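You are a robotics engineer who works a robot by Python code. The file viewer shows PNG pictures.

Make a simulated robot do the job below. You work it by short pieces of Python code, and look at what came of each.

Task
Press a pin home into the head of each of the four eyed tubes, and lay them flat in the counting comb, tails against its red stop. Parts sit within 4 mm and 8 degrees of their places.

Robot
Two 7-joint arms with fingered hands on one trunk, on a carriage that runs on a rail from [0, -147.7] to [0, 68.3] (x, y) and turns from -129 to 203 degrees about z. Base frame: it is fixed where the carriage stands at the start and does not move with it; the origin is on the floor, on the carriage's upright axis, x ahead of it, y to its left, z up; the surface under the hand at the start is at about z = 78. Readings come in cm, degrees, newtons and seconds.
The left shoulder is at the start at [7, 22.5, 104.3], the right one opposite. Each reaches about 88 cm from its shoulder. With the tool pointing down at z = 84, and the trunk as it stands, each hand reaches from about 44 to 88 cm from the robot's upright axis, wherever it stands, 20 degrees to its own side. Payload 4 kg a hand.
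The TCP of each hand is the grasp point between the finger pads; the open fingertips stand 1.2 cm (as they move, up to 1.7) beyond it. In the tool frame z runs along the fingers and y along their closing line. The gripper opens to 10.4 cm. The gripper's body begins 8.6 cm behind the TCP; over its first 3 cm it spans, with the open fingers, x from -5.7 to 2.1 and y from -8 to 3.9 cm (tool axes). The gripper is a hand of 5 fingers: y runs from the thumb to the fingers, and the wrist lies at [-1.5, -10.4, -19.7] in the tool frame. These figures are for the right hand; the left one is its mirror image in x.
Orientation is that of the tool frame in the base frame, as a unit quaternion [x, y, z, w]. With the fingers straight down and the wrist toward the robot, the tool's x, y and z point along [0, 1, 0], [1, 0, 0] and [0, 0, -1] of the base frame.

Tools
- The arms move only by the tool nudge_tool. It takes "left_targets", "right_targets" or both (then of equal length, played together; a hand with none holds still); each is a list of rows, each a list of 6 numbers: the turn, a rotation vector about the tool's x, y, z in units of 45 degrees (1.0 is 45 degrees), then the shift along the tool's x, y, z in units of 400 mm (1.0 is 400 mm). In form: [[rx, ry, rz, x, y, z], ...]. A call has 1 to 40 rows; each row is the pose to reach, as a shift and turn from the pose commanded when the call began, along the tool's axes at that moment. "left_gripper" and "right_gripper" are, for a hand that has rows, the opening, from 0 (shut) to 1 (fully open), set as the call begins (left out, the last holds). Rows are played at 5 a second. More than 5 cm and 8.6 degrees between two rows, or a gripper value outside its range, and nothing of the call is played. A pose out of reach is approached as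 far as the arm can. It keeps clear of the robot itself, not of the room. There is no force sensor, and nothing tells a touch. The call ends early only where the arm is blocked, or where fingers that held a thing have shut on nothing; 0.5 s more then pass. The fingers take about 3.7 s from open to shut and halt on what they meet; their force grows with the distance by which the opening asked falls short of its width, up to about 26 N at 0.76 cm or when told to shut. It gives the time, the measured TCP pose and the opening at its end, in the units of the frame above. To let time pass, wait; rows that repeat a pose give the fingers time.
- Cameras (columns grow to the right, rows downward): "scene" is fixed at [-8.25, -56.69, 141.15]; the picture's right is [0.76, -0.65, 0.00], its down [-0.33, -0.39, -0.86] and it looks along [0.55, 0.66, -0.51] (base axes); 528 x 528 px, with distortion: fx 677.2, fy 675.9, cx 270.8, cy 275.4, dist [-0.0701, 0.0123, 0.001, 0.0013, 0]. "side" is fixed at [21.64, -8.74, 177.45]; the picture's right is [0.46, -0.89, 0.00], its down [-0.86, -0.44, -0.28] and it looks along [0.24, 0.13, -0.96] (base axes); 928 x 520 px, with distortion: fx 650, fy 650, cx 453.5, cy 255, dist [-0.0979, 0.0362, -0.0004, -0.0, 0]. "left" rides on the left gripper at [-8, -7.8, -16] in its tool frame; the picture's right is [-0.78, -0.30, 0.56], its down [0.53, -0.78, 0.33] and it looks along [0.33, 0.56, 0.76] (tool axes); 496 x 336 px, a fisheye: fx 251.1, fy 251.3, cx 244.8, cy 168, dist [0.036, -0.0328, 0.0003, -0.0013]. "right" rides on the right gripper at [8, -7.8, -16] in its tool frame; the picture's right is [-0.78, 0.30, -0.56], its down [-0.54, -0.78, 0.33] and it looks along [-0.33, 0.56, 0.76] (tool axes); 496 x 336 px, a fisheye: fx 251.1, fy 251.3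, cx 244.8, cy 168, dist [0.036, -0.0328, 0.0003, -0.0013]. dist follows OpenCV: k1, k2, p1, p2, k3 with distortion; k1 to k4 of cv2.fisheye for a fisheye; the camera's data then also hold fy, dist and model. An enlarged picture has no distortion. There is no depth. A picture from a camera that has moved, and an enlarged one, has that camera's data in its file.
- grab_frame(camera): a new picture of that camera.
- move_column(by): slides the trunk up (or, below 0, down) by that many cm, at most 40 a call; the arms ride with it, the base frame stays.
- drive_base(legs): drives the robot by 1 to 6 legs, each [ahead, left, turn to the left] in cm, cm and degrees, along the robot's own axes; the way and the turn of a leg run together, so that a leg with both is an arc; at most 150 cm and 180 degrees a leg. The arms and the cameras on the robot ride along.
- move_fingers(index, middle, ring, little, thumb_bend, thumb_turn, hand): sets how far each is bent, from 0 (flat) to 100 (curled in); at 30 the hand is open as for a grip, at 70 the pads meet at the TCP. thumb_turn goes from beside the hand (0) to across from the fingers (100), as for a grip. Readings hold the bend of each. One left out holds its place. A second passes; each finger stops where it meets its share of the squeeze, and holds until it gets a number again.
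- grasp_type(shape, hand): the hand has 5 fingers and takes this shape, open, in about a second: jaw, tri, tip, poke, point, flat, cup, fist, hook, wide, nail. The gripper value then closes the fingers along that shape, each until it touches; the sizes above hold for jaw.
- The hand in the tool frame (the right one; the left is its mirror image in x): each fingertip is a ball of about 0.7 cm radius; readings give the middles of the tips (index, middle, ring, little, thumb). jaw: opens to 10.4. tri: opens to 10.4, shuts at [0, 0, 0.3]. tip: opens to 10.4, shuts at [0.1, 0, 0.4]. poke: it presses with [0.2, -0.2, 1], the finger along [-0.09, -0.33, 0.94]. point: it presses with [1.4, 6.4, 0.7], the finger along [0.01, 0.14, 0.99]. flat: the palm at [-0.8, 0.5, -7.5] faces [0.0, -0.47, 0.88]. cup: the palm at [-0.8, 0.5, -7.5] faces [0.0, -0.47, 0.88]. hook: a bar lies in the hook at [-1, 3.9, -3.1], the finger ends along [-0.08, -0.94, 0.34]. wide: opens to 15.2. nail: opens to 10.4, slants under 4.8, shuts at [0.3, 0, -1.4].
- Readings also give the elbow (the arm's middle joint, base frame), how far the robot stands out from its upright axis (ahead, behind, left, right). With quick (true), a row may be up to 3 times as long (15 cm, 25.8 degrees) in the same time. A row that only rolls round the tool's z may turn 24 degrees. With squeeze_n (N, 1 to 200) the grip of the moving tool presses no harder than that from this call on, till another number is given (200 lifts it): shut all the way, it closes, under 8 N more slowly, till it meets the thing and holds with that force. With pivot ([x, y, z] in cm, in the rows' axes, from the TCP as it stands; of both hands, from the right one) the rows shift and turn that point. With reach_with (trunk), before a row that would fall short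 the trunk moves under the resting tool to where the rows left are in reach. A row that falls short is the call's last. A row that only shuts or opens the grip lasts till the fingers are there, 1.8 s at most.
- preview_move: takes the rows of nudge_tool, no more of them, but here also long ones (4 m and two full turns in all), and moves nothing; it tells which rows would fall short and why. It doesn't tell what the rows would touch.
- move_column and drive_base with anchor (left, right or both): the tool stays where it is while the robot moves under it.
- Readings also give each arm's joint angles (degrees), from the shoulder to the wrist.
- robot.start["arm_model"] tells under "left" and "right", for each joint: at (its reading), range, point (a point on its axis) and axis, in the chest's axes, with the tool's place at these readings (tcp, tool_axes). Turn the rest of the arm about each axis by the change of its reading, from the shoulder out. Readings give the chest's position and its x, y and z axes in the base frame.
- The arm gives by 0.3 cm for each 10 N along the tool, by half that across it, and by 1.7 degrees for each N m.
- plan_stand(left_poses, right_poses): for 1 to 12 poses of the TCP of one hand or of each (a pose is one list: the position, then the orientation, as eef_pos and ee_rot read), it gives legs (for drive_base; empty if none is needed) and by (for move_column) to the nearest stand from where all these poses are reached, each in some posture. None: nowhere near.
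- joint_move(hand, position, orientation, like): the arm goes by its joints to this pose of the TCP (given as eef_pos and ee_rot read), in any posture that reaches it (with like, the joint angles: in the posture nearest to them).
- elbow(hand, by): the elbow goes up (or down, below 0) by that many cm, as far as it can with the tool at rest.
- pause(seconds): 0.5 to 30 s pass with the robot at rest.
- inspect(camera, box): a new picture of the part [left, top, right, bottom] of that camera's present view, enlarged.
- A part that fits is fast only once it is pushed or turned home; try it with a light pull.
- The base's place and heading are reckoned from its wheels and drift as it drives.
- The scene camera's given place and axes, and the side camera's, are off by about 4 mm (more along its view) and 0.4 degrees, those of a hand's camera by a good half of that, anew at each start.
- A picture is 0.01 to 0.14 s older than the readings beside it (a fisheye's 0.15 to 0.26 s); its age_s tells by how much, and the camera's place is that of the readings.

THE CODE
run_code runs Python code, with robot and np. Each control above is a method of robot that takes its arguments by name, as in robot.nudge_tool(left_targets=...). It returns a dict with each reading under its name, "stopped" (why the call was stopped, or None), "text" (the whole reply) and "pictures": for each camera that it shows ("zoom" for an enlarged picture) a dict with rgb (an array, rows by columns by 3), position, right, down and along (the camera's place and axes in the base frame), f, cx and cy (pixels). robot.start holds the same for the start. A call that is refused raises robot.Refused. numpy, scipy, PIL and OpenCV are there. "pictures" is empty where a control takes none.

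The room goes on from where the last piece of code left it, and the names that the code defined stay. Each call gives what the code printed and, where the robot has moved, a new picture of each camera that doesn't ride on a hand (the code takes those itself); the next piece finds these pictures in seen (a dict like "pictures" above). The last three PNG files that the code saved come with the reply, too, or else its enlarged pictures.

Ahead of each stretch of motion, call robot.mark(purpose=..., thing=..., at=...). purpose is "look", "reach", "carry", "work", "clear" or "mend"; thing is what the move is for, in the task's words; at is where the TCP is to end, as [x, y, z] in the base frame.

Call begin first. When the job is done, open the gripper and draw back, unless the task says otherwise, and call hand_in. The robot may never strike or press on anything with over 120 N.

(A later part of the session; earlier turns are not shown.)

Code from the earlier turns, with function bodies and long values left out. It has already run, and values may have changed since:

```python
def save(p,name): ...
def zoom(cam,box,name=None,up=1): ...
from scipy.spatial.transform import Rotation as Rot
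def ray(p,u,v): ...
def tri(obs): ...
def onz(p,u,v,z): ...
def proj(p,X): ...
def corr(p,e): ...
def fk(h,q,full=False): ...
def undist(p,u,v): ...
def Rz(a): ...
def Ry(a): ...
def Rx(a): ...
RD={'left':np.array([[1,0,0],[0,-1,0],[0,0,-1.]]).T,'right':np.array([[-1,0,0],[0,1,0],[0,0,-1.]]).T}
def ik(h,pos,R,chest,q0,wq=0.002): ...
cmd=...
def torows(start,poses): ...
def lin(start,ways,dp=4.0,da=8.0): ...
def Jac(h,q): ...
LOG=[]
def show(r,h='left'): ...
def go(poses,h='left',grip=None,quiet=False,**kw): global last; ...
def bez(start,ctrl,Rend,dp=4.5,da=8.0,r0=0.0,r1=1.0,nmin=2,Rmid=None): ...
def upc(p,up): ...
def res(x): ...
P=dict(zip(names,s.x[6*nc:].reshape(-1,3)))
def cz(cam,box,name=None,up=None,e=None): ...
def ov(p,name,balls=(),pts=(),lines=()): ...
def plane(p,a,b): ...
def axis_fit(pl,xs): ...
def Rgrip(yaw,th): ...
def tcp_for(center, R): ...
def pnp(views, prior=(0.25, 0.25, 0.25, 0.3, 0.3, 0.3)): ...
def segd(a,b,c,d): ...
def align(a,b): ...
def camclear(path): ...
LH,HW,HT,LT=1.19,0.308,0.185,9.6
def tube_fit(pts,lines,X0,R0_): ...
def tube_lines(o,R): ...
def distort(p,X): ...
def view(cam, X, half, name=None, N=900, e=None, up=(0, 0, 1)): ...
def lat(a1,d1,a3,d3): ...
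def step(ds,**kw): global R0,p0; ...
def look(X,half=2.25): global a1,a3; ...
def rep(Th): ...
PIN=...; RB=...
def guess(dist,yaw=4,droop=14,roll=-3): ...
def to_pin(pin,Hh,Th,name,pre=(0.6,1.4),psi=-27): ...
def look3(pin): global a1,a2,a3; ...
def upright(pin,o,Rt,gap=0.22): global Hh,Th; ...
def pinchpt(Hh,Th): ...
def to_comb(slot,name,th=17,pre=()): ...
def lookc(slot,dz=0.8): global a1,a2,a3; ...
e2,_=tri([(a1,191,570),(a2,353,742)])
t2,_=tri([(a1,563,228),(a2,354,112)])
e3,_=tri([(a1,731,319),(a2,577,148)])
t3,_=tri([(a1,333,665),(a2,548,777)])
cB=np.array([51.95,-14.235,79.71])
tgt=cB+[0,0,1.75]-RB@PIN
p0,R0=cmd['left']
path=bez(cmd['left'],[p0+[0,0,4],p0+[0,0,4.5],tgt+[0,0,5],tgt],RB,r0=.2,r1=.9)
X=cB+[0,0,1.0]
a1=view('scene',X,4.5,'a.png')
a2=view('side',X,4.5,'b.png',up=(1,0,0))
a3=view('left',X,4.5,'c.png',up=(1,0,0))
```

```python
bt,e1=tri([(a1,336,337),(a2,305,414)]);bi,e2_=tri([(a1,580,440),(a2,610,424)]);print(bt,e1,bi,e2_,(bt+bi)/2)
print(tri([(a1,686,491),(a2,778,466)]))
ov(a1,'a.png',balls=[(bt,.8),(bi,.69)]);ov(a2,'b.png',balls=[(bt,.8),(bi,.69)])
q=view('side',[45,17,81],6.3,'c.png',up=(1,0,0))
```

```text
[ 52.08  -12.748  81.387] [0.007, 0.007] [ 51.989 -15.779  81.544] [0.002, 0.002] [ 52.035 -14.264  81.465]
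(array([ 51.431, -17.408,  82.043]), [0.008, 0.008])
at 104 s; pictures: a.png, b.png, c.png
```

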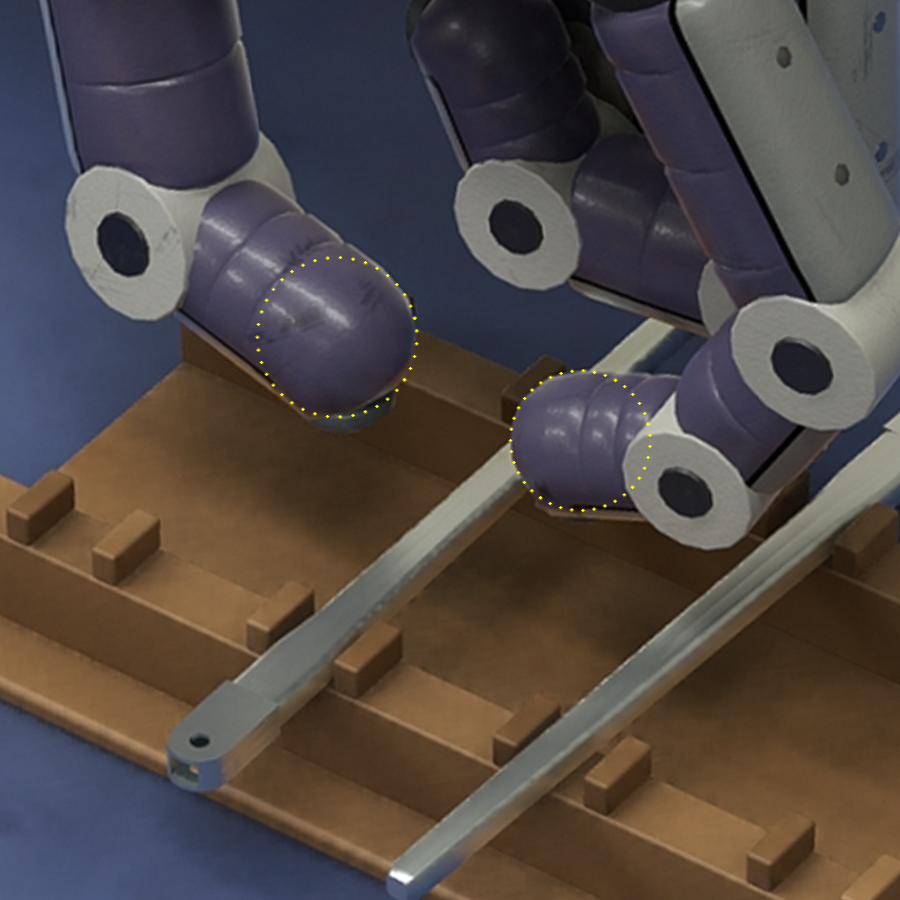

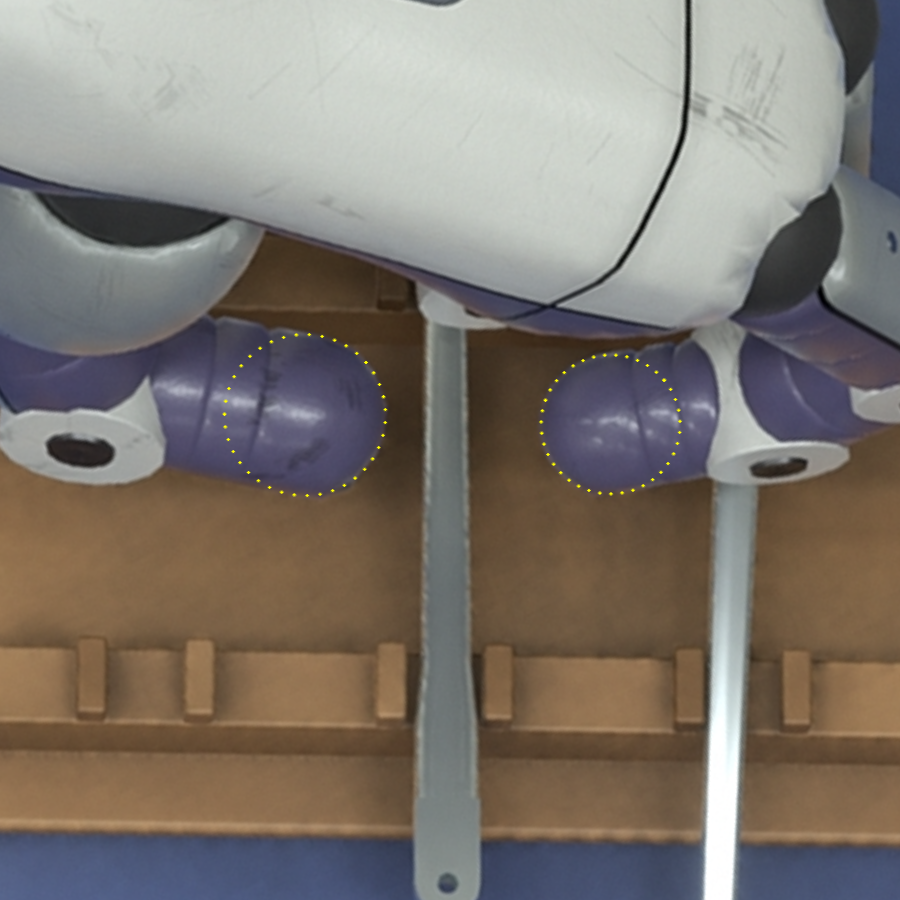

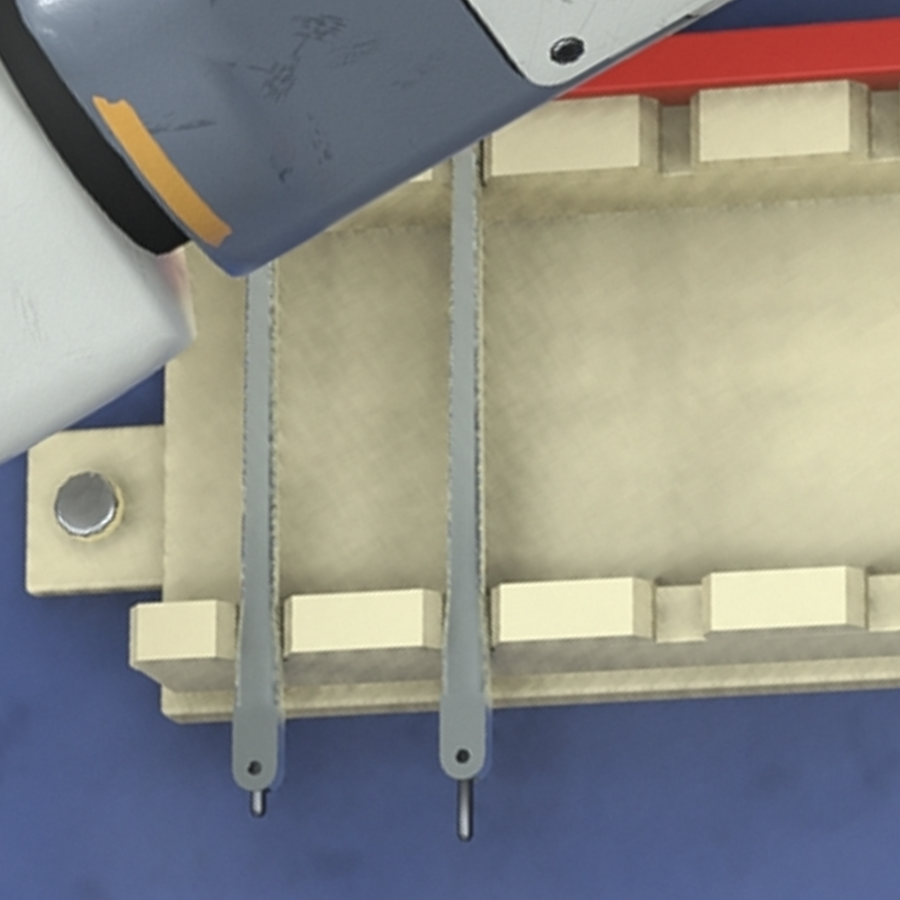

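```python
step([[0,0.02,-0.7],[0,0.03,-1.15],[0,0.03,-1.29]])
go([(p0,R0)],grip=0,squeeze_n=5)
X=cB+[0,0,0.3]
a1=view('scene',X,5.5,'a.png');a2=view('side',X,5.5,'b.png',up=(1,0,0))
```

```text
t 104.8 stopped None pos [52.21, -14.29, 78.65] cmd [ 52.15  -14.286  78.668] drot [0.18 0.17 0.09]
  w 1.42 tips [[-0.25, 1.51, -1.26], [0.93, -0.29, -4.84], [-0.28, -1.49, -1.51]] q [46.4, 31.1, -60.6, 86.8, 78.2, -55.2, -30.5] elbow [40.74, 26.52, 97.97] chest [-0.06, -0.02, 117.99]
t 106.1 stopped None pos [52.25, -14.38, 78.57] cmd [ 52.15  -14.286  78.668] drot [0.07 0.05 0.1 ]
  w 0.33 tips [[-0.41, 0.63, -1.4], [0.75, -0.22, -5.29], [-0.34, -1.01, -1.63]] q [46.4, 31.1, -60.6, 86.7, 78.2, -55.3, -30.5] elbow [40.98, 26.03, 98.06] chest [-0.06, -0.06, 117.99]
at 106 s; pictures: scene, side, a.png, b.png
```

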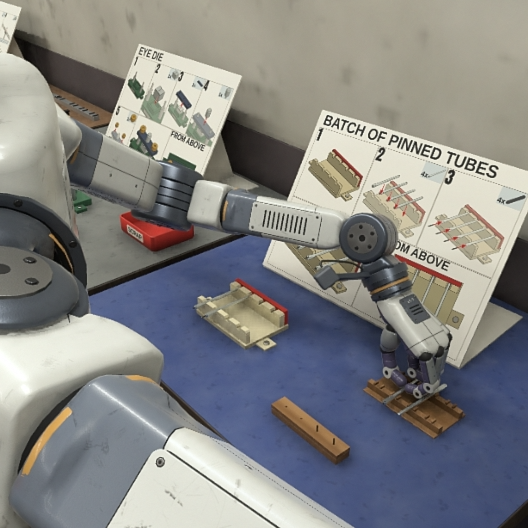

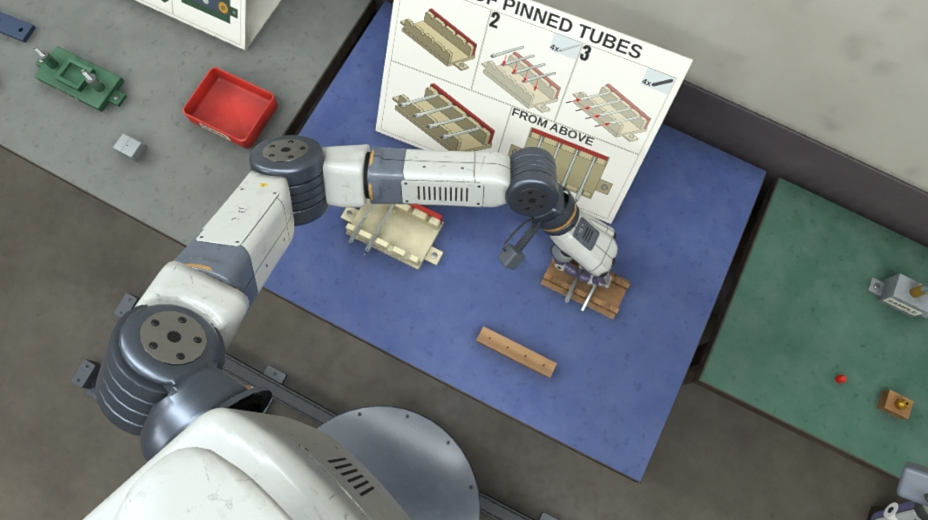

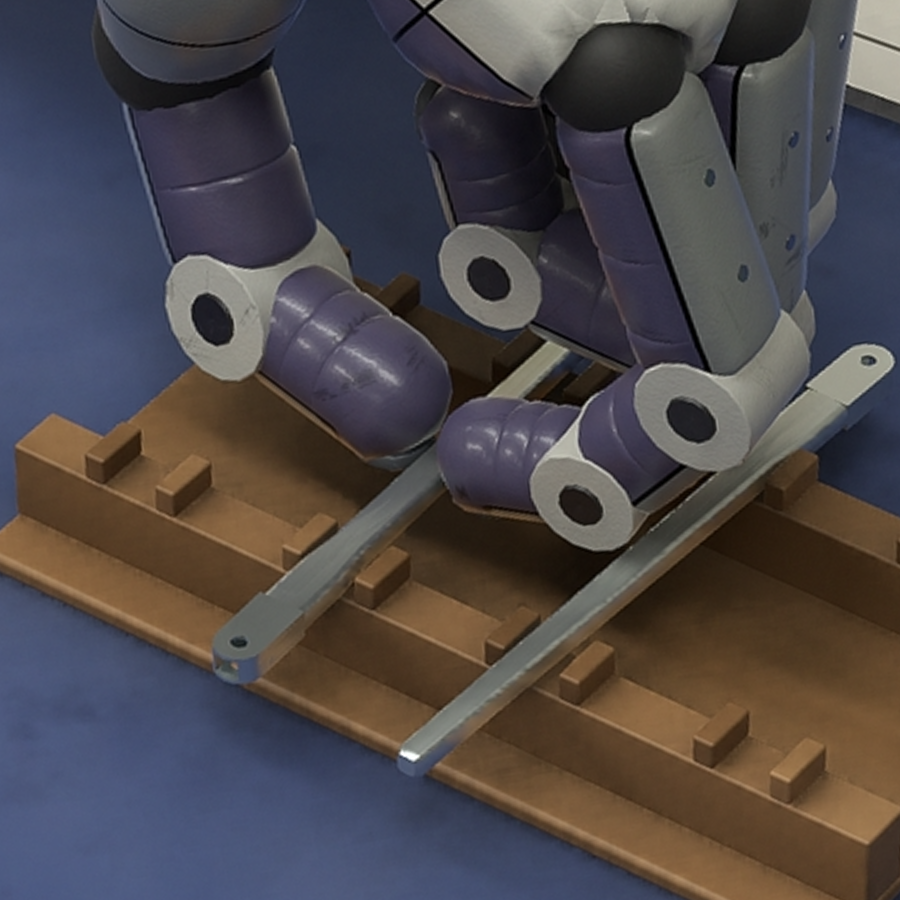

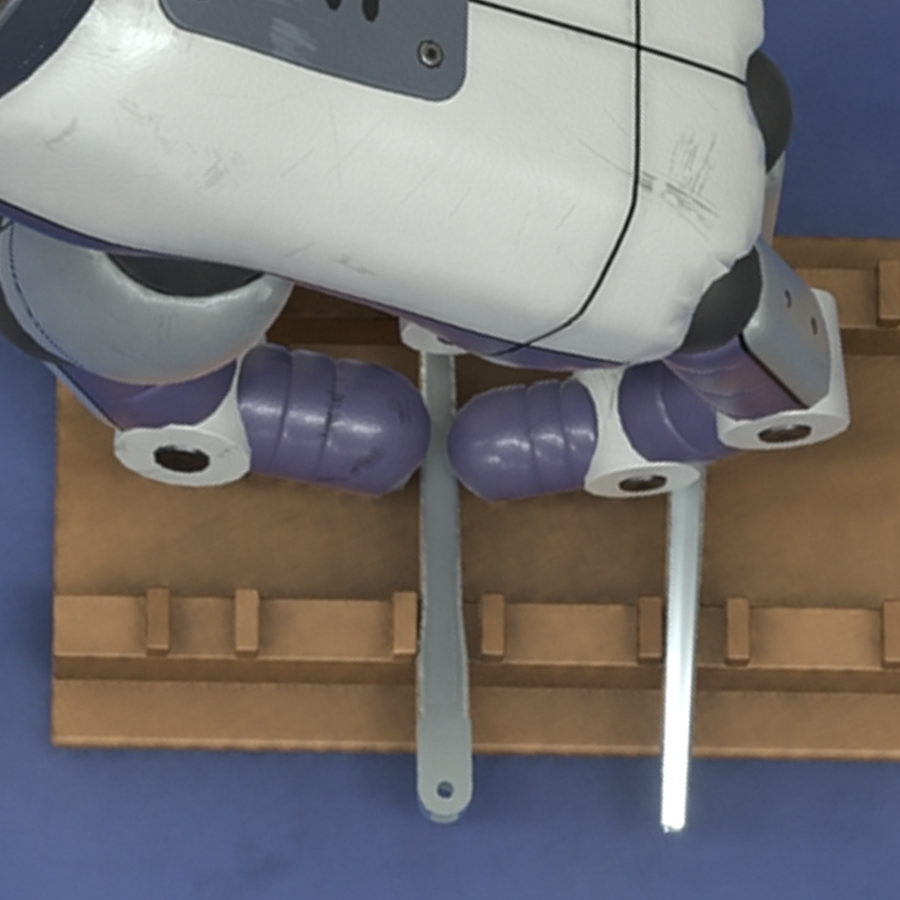

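```python
Hh,Th=guess(4.6,yaw=4,droop=19,roll=-2)
pin=P['pintop3'];to_pin(pin,Hh,Th,'third eyed tube to its pin')
look3(pin)
```

```text
17 [16.  16.8 17.2 17.3 17.3 17.1 16.6 15.8 14.6 13.2 11.5  9.6  7.9  6.3  5.   4.   4.1  2.4]
[[47.4, -13.8, 79.0], [47.4, -13.8, 79.8], [47.4, -13.8, 80.3], [47.3, -13.7, 80.8], [47.0, -13.6, 81.3], [46.5, -13.4, 81.8], [45.7, -13.2, 82.3], [44.7, -13.0, 82.6], [43.6, -12.8, 82.8], [42.4, -12.6, 82.9], [41.1, -12.4, 82.9], [40.0, -12.3, 82.7], [39.0, -12.2, 82.5], [38.3, -12.2, 82.2], [37.7, -12.2, 81.9], [37.4, -12.2, 81.6], [37.0, -12.2, 81.4]]
every row is in reach
left fingertips at the last pose, as now bent (base frame): [[36.2, -12.7, 83.9], [33.8, -10.3, 86.2], [33.9, -9.8, 87.9], [33.8, -9.7, 89.3], [36.8, -11.2, 84.0]]
t 109.9 stopped None pos [37.87, -12.87, 86.13] cmd [ 37.787 -12.838  86.12 ] drot [ 0.   -0.18  0.03]
  w 0.01 tips [[-0.33, 0.47, -1.3], [0.79, -0.31, -5.66], [-0.34, -1.12, -1.46]] q [6.6, 40.6, -61.1, 131.4, -25.8, -30.5, -23.8] elbow [25.16, 36.86, 91.36] chest [-0.07, -0.01, 117.99]
at 110 s; pictures: scene, side, a.png, c.png, b.png
```

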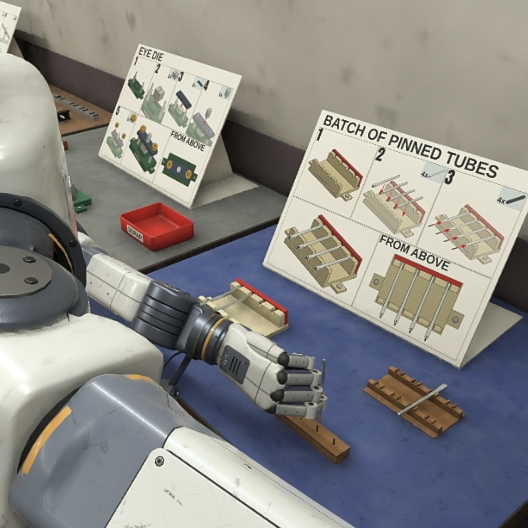

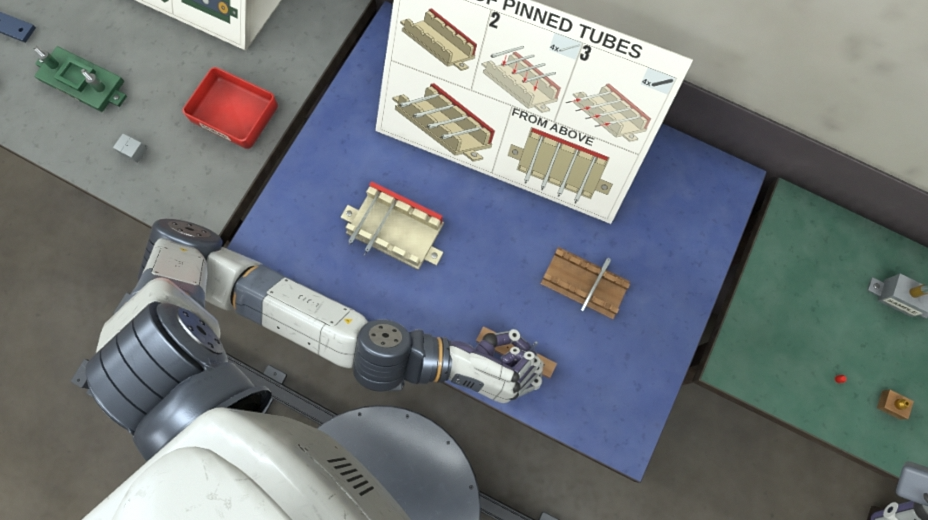

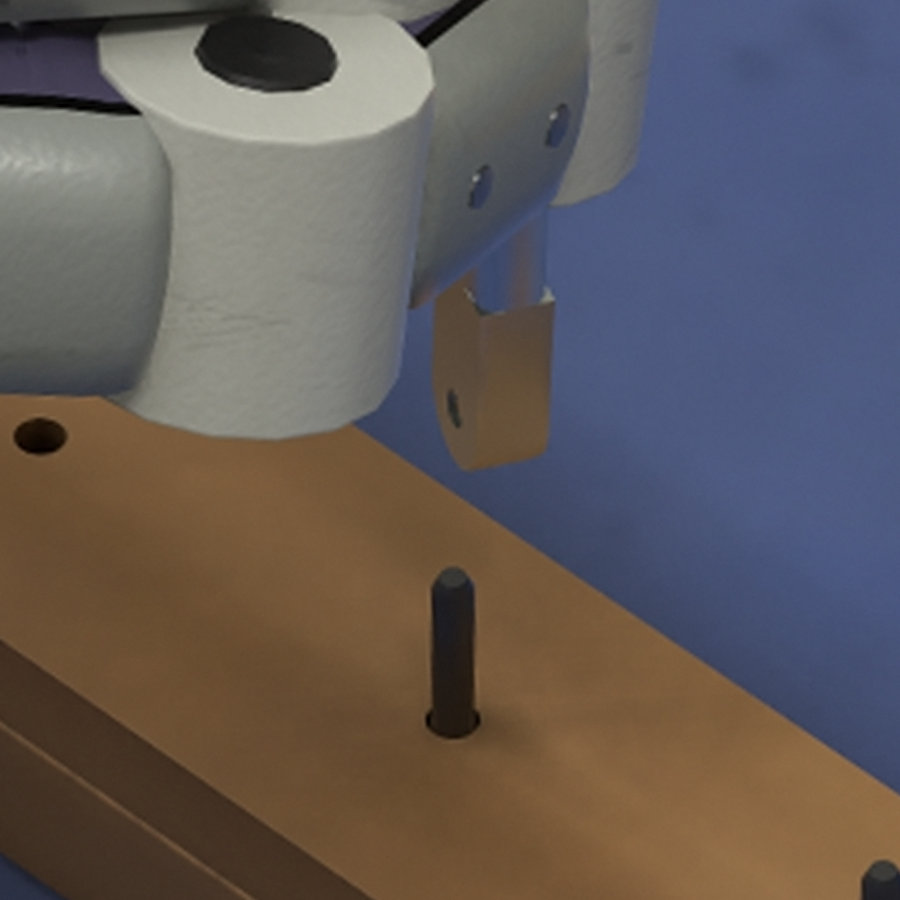

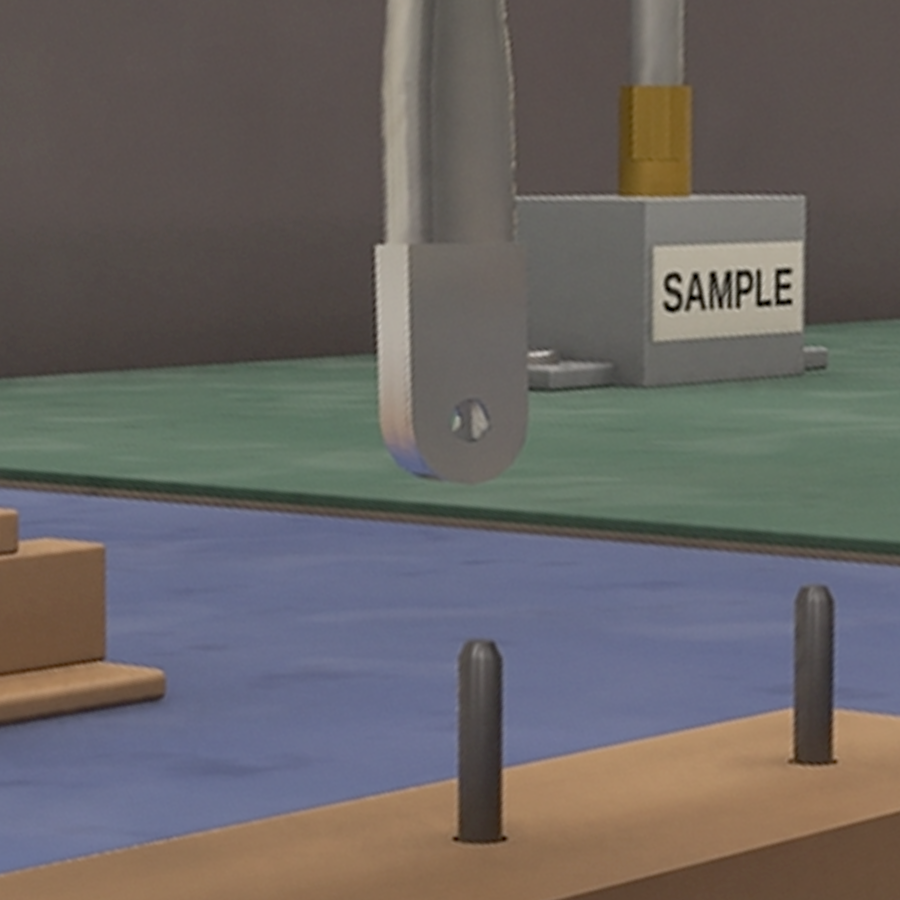

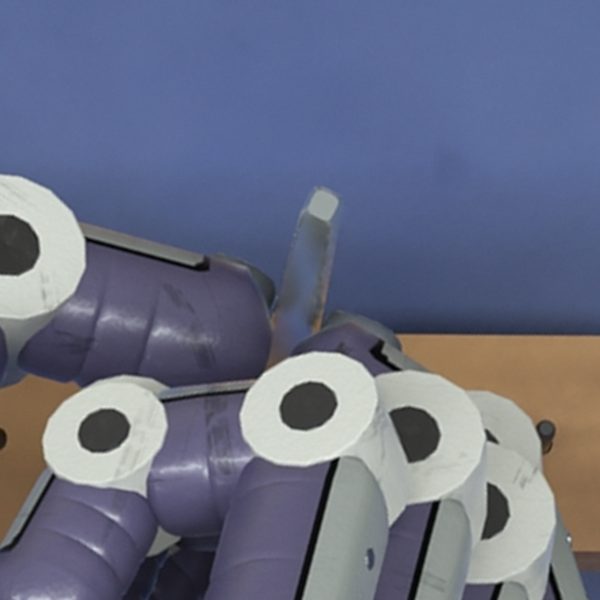

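```python
ee=pnp([(a3,P['pintop3'],481,641),(a3,P['pinbot3'],480,840),(a3,P['pintop4'],814,586),(a3,P['pinbot4'],813,761)]);b3=corr(a3,ee)
print(proj(a1,P['pintop3']),proj(a1,P['pinbot3']))
p0,R0=cmd['left']
o,Rt=tube_fit([(a1,(HW,0,-HT),454,408),(a1,(LH,HW,-HT),482,314),(a1,(LH,HW,HT),554,299),(b3,(HW,0,-HT),471,420),(b3,(LH,HW,-HT),526,246),(b3,(LH,-HW,-HT),412,244),(b3,(LH,-HW,HT),375,245),(a2,(LT,0,0),322,205)],[],p0+R0@Hh,R0@Th)
print(o,o-pin,Rt[:,0]);rep(R0.T@Rt)
q=view('scene',pin+[0,0,5.5],6)
for p,n in[(a1,'a.png'),(q,'b.png'),(b3,'c.png')]: ov(p,n,lines=tube_lines(o,Rt))
```

```text
pnp [-0.138 -0.052  0.068  0.048 -0.039 -0.009] res 0.48
[450.    580.433] [454.672 723.34 ]
fit res [-0.001  0.017  0.007  0.019 -0.01   0.003 -0.006 -0.001 -0.029 -0.023 -0.003 -0.002  0.01  -0.003  0.     0.   ]
[ 37.223 -12.258  81.503] [ 0.21  -0.046  0.803] [ 0.033 -0.008  0.999]
in hand: yaw 3.3 droop 17.1 roll 5.4
at 110 s; pictures: a.png, b.png, c.png
```

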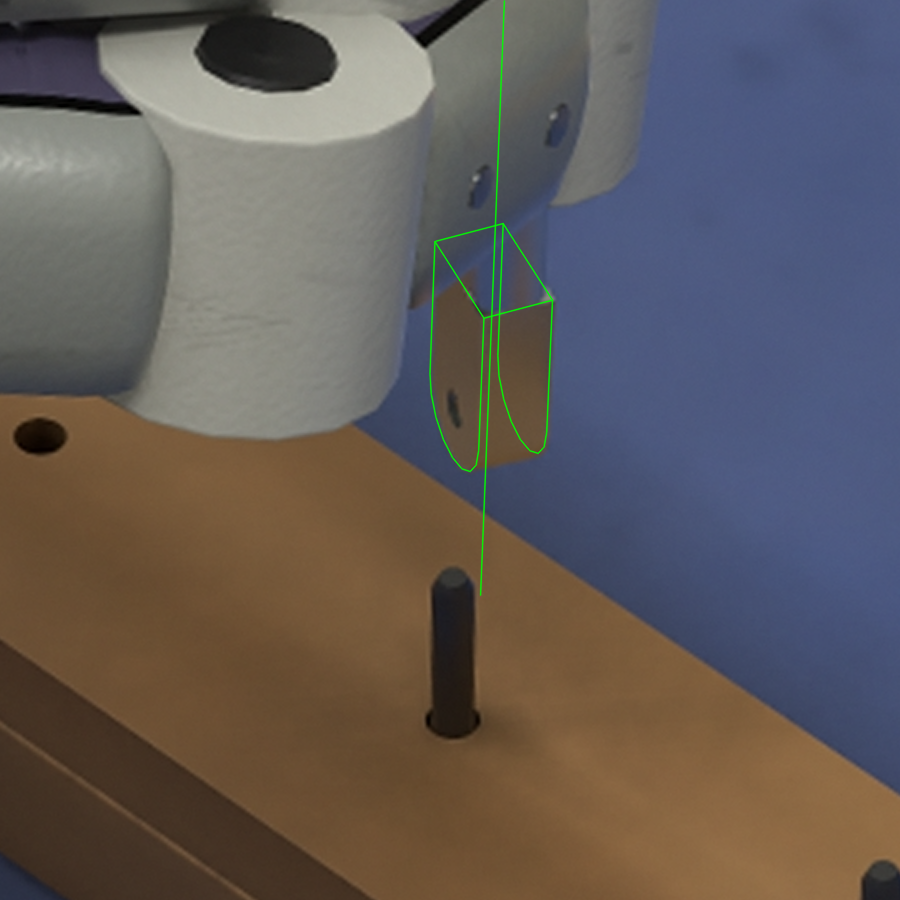

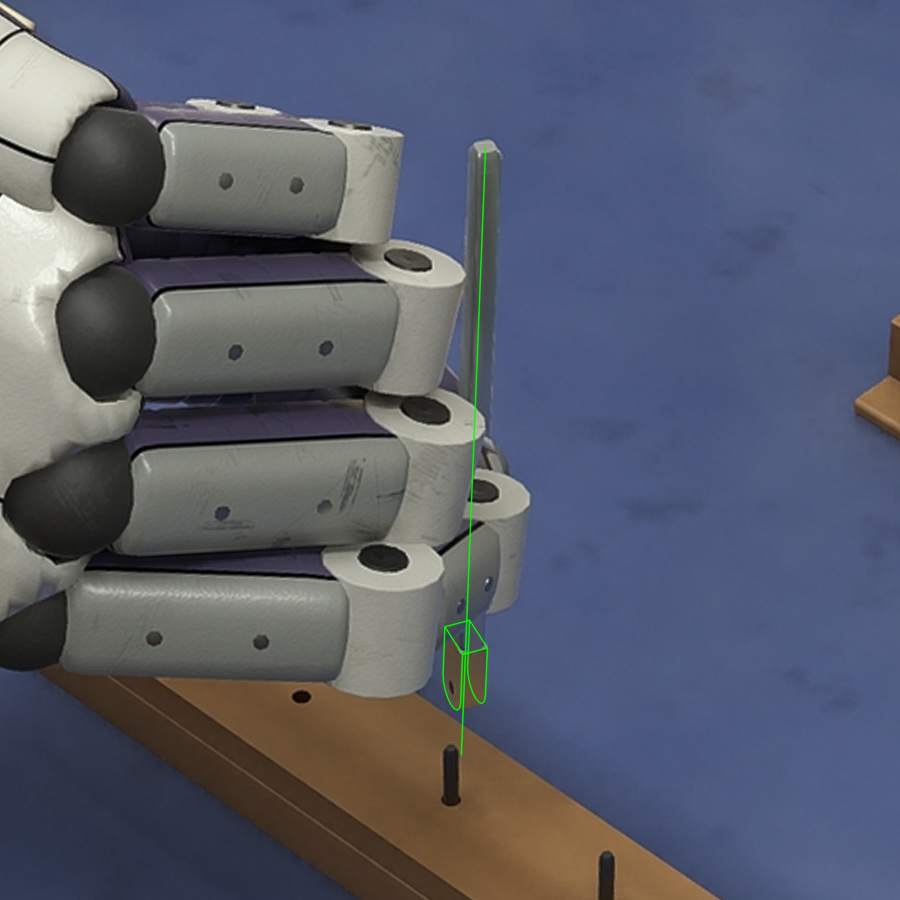

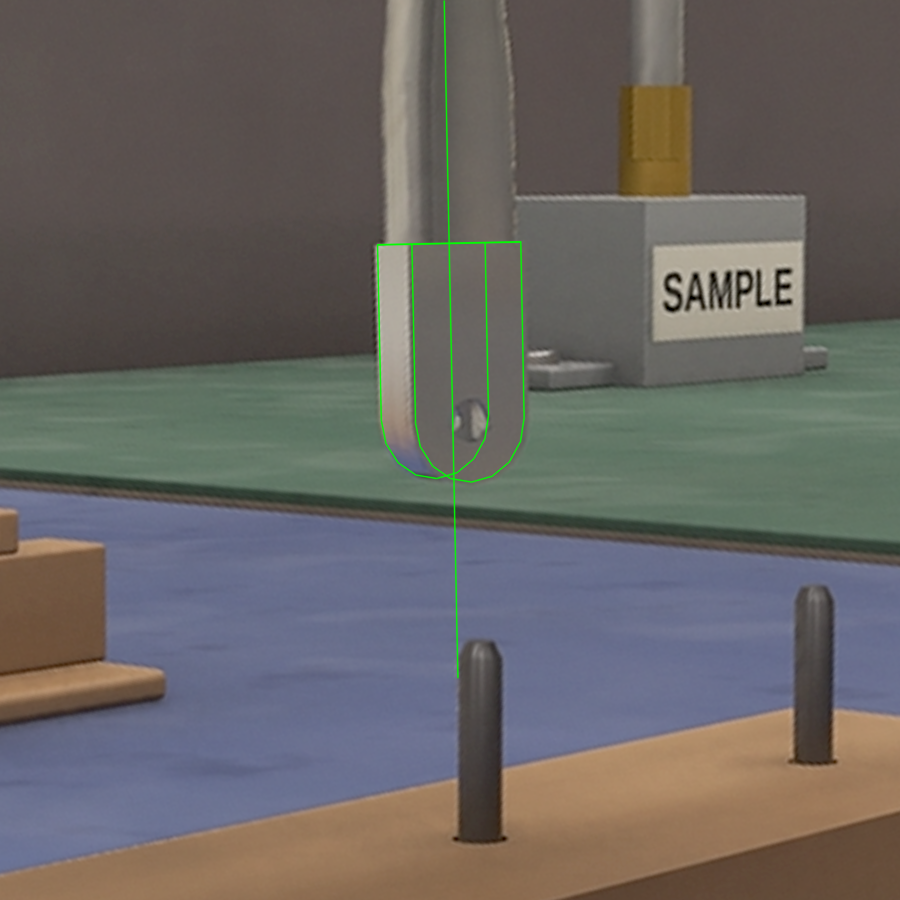

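```python
robot.mark(purpose='work',thing='press a pin into the third tube',at=list(map(float,cmd['left'][0]+[-0.35,0.05,-1.7])))
upright(pin+[0.01,-0.01,0],o,Rt,gap=0.18);look3(pin)
```

```text
[ 37.223 -12.258  81.503] [ 0.033 -0.008  0.999] [-4.588 -0.572  0.776]
in hand: yaw 3.3 droop 17.1 roll 5.4
t 111.3 stopped None pos [37.45, -12.83, 85.48] cmd [ 37.436 -12.767  85.518] drot [ 0.29 -0.04  0.12]
  w 0.01 tips [[-0.33, 0.47, -1.3], [0.79, -0.31, -5.66], [-0.34, -1.12, -1.46]] q [3.9, 40.0, -60.1, 130.4, -29.8, -28.4, -23.5] elbow [23.84, 37.21, 91.02] chest [-0.05, -0.02, 117.99]
at 112 s; pictures: scene, side, a.png, c.png, b.png
```

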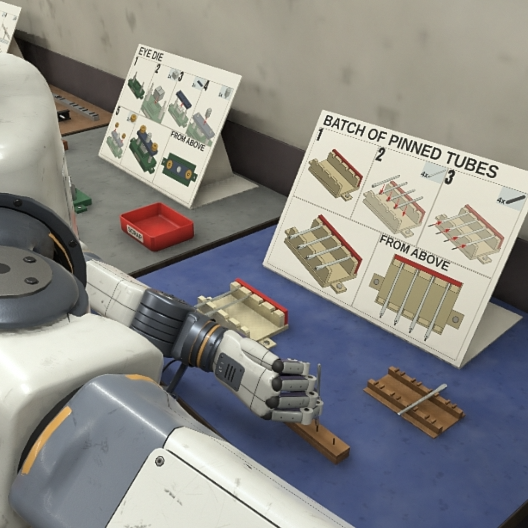

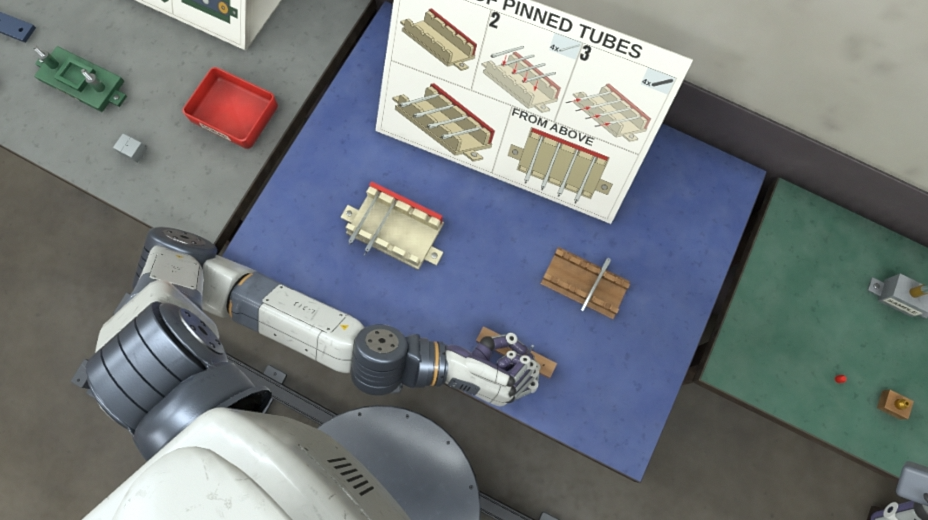

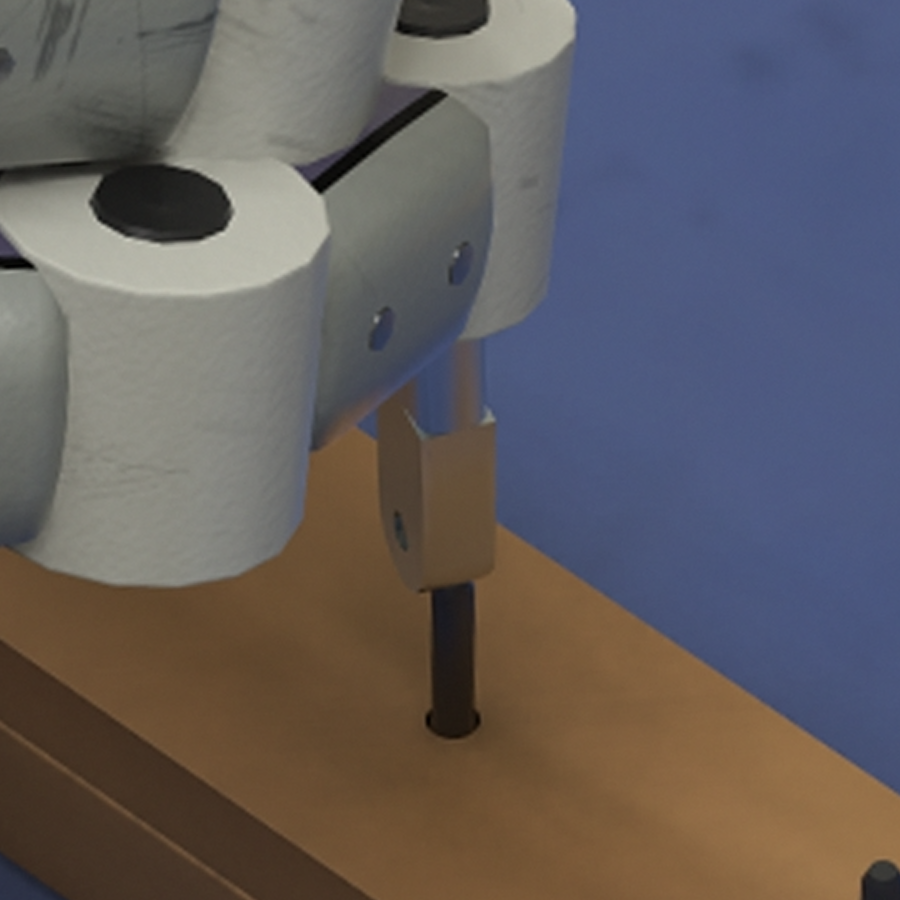

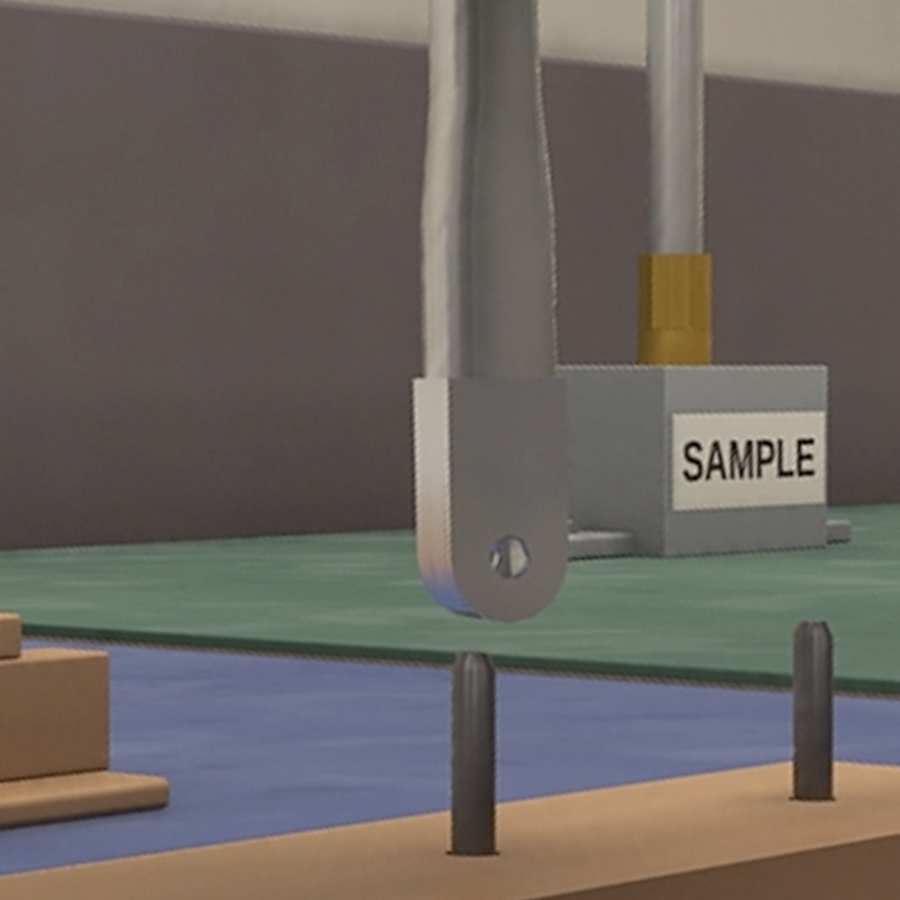

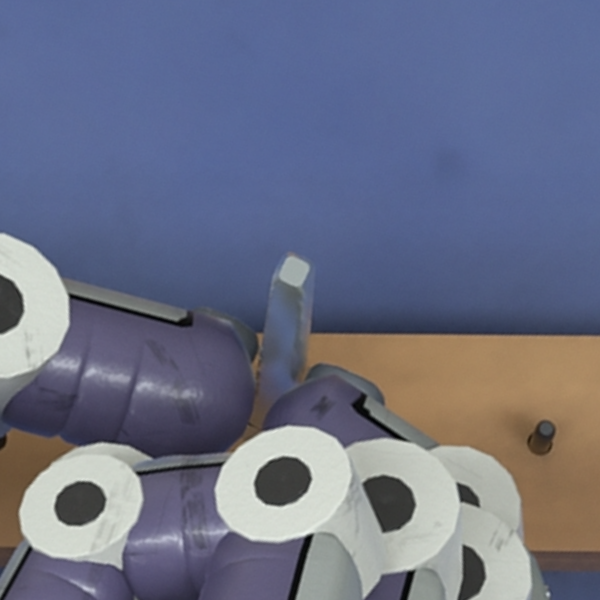

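```python
d=lat(a1,16,a3,-18);print(d,a1['right'],a3['right'])
d*=0.9
step([d+[0,0,-0.04],d+[0,0,-0.2],d+[0,0,-0.48]]);robot.pause(seconds=0.5);look3(pin)
```

```text
[0.116 0.002 0.   ] [ 0.703 -0.711  0.   ] [-0.767 -0.641  0.   ]
t 112.6 stopped None pos [37.54, -12.74, 85.07] cmd [ 37.54  -12.765  85.038] drot [0.15 0.06 0.17]
  w 0.01 tips [[-0.33, 0.47, -1.3], [0.79, -0.31, -5.66], [-0.34, -1.12, -1.46]] q [3.5, 39.7, -59.8, 129.4, -30.4, -27.5, -23.1] elbow [24.0, 36.94, 91.13] chest [-0.06, -0.02, 117.99]
at 113 s; pictures: scene, side, a.png, c.png, b.png
```

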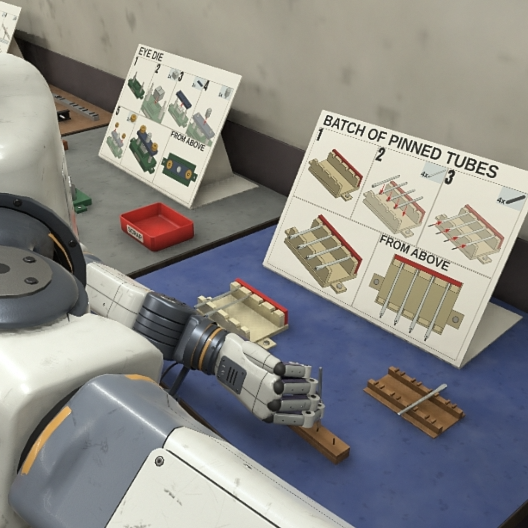

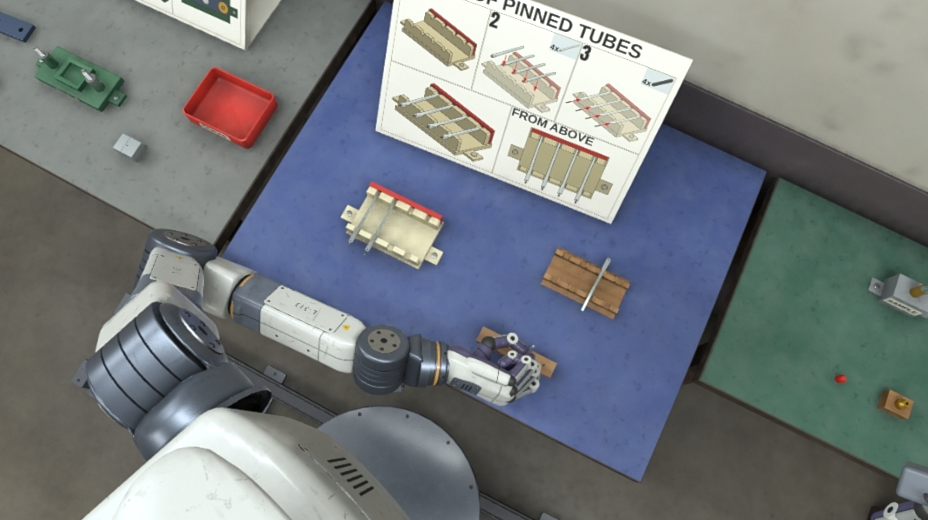

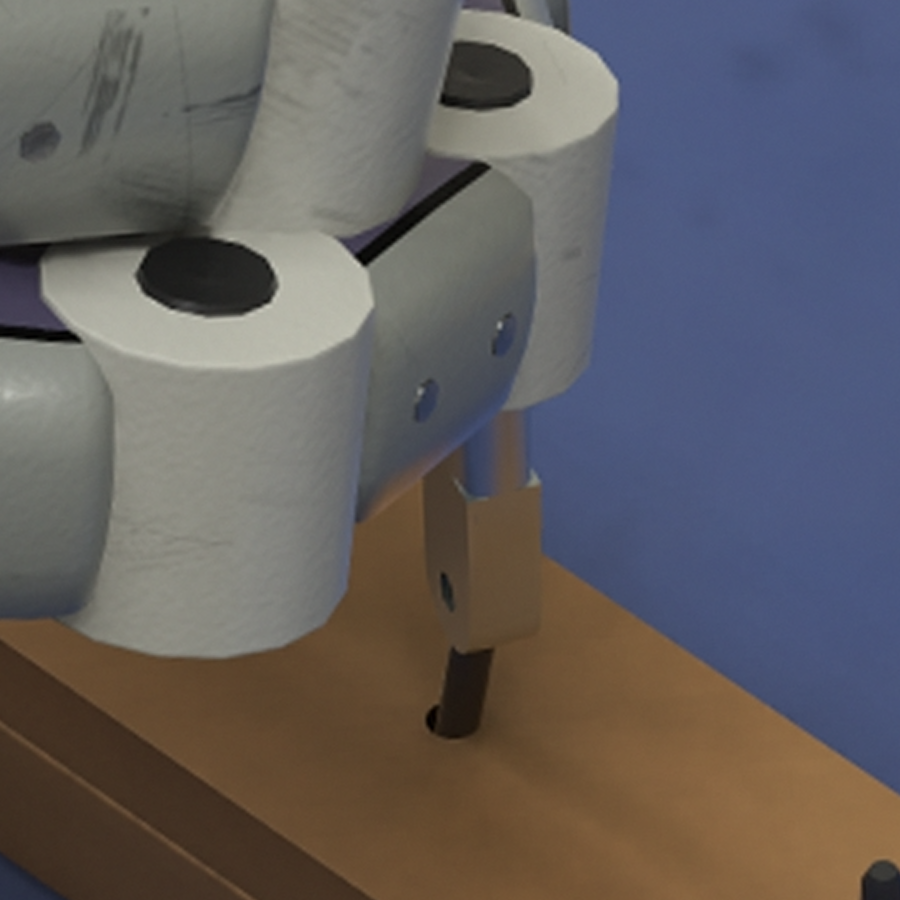

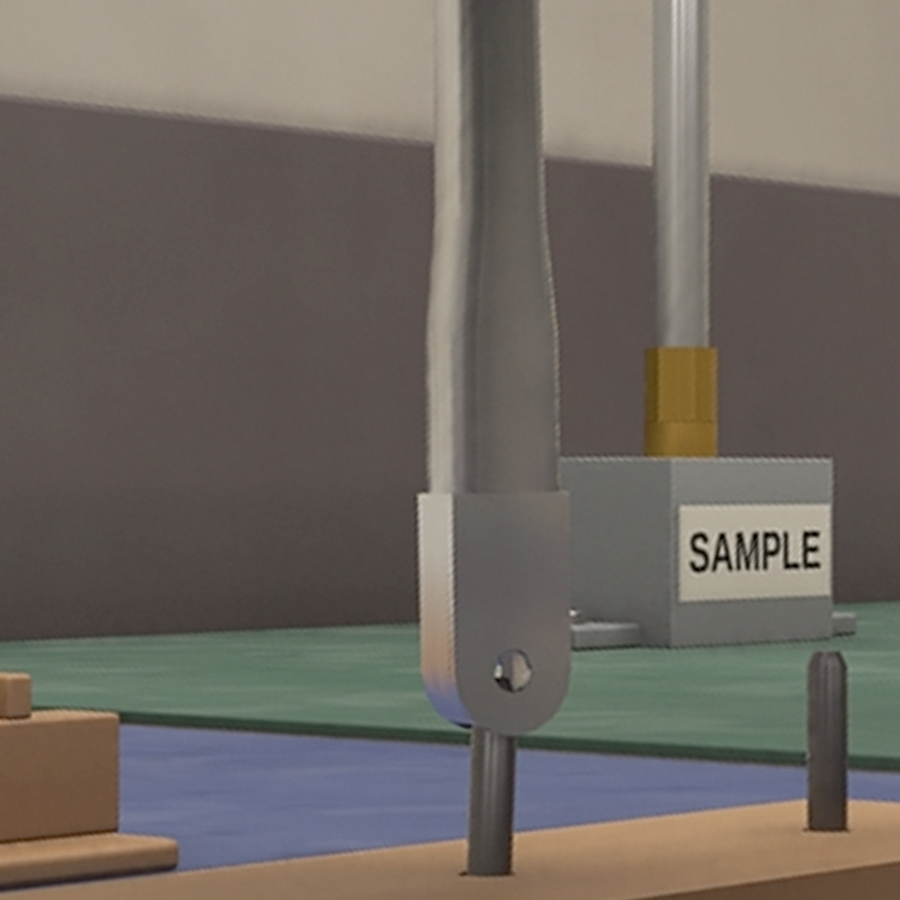

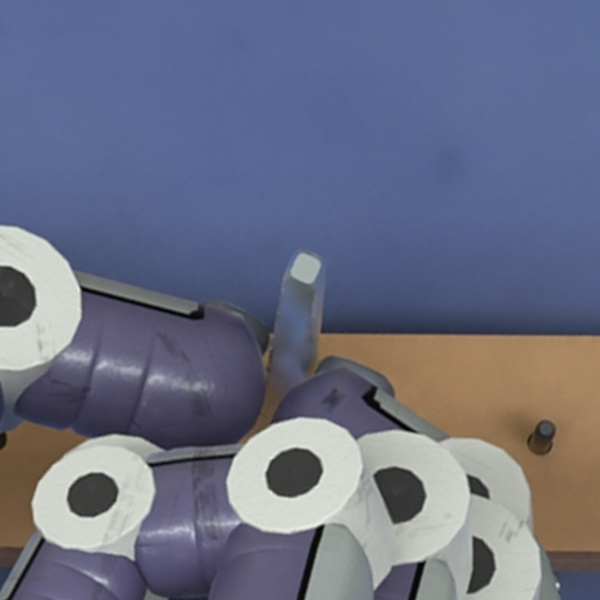

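```python
d=lat(a1,-30,a3,-10);print(d)
d*=0.75
step([d+[0,0,-0.05],d+[0,0,-0.28]]);robot.pause(seconds=0.5);look3(pin)
```

```text
[-0.061  0.151  0.   ]
t 113.9 stopped None pos [37.53, -12.77, 84.79] cmd [ 37.494 -12.652  84.758] drot [0.24 0.13 0.06]
  w 0.01 tips [[-0.33, 0.47, -1.3], [0.79, -0.31, -5.66], [-0.34, -1.12, -1.46]] q [2.8, 39.8, -59.4, 129.2, -31.0, -26.9, -22.8] elbow [23.33, 37.02, 90.78] chest [-0.07, -0.02, 117.99]
at 114 s; pictures: scene, side, a.png, c.png, b.png
```

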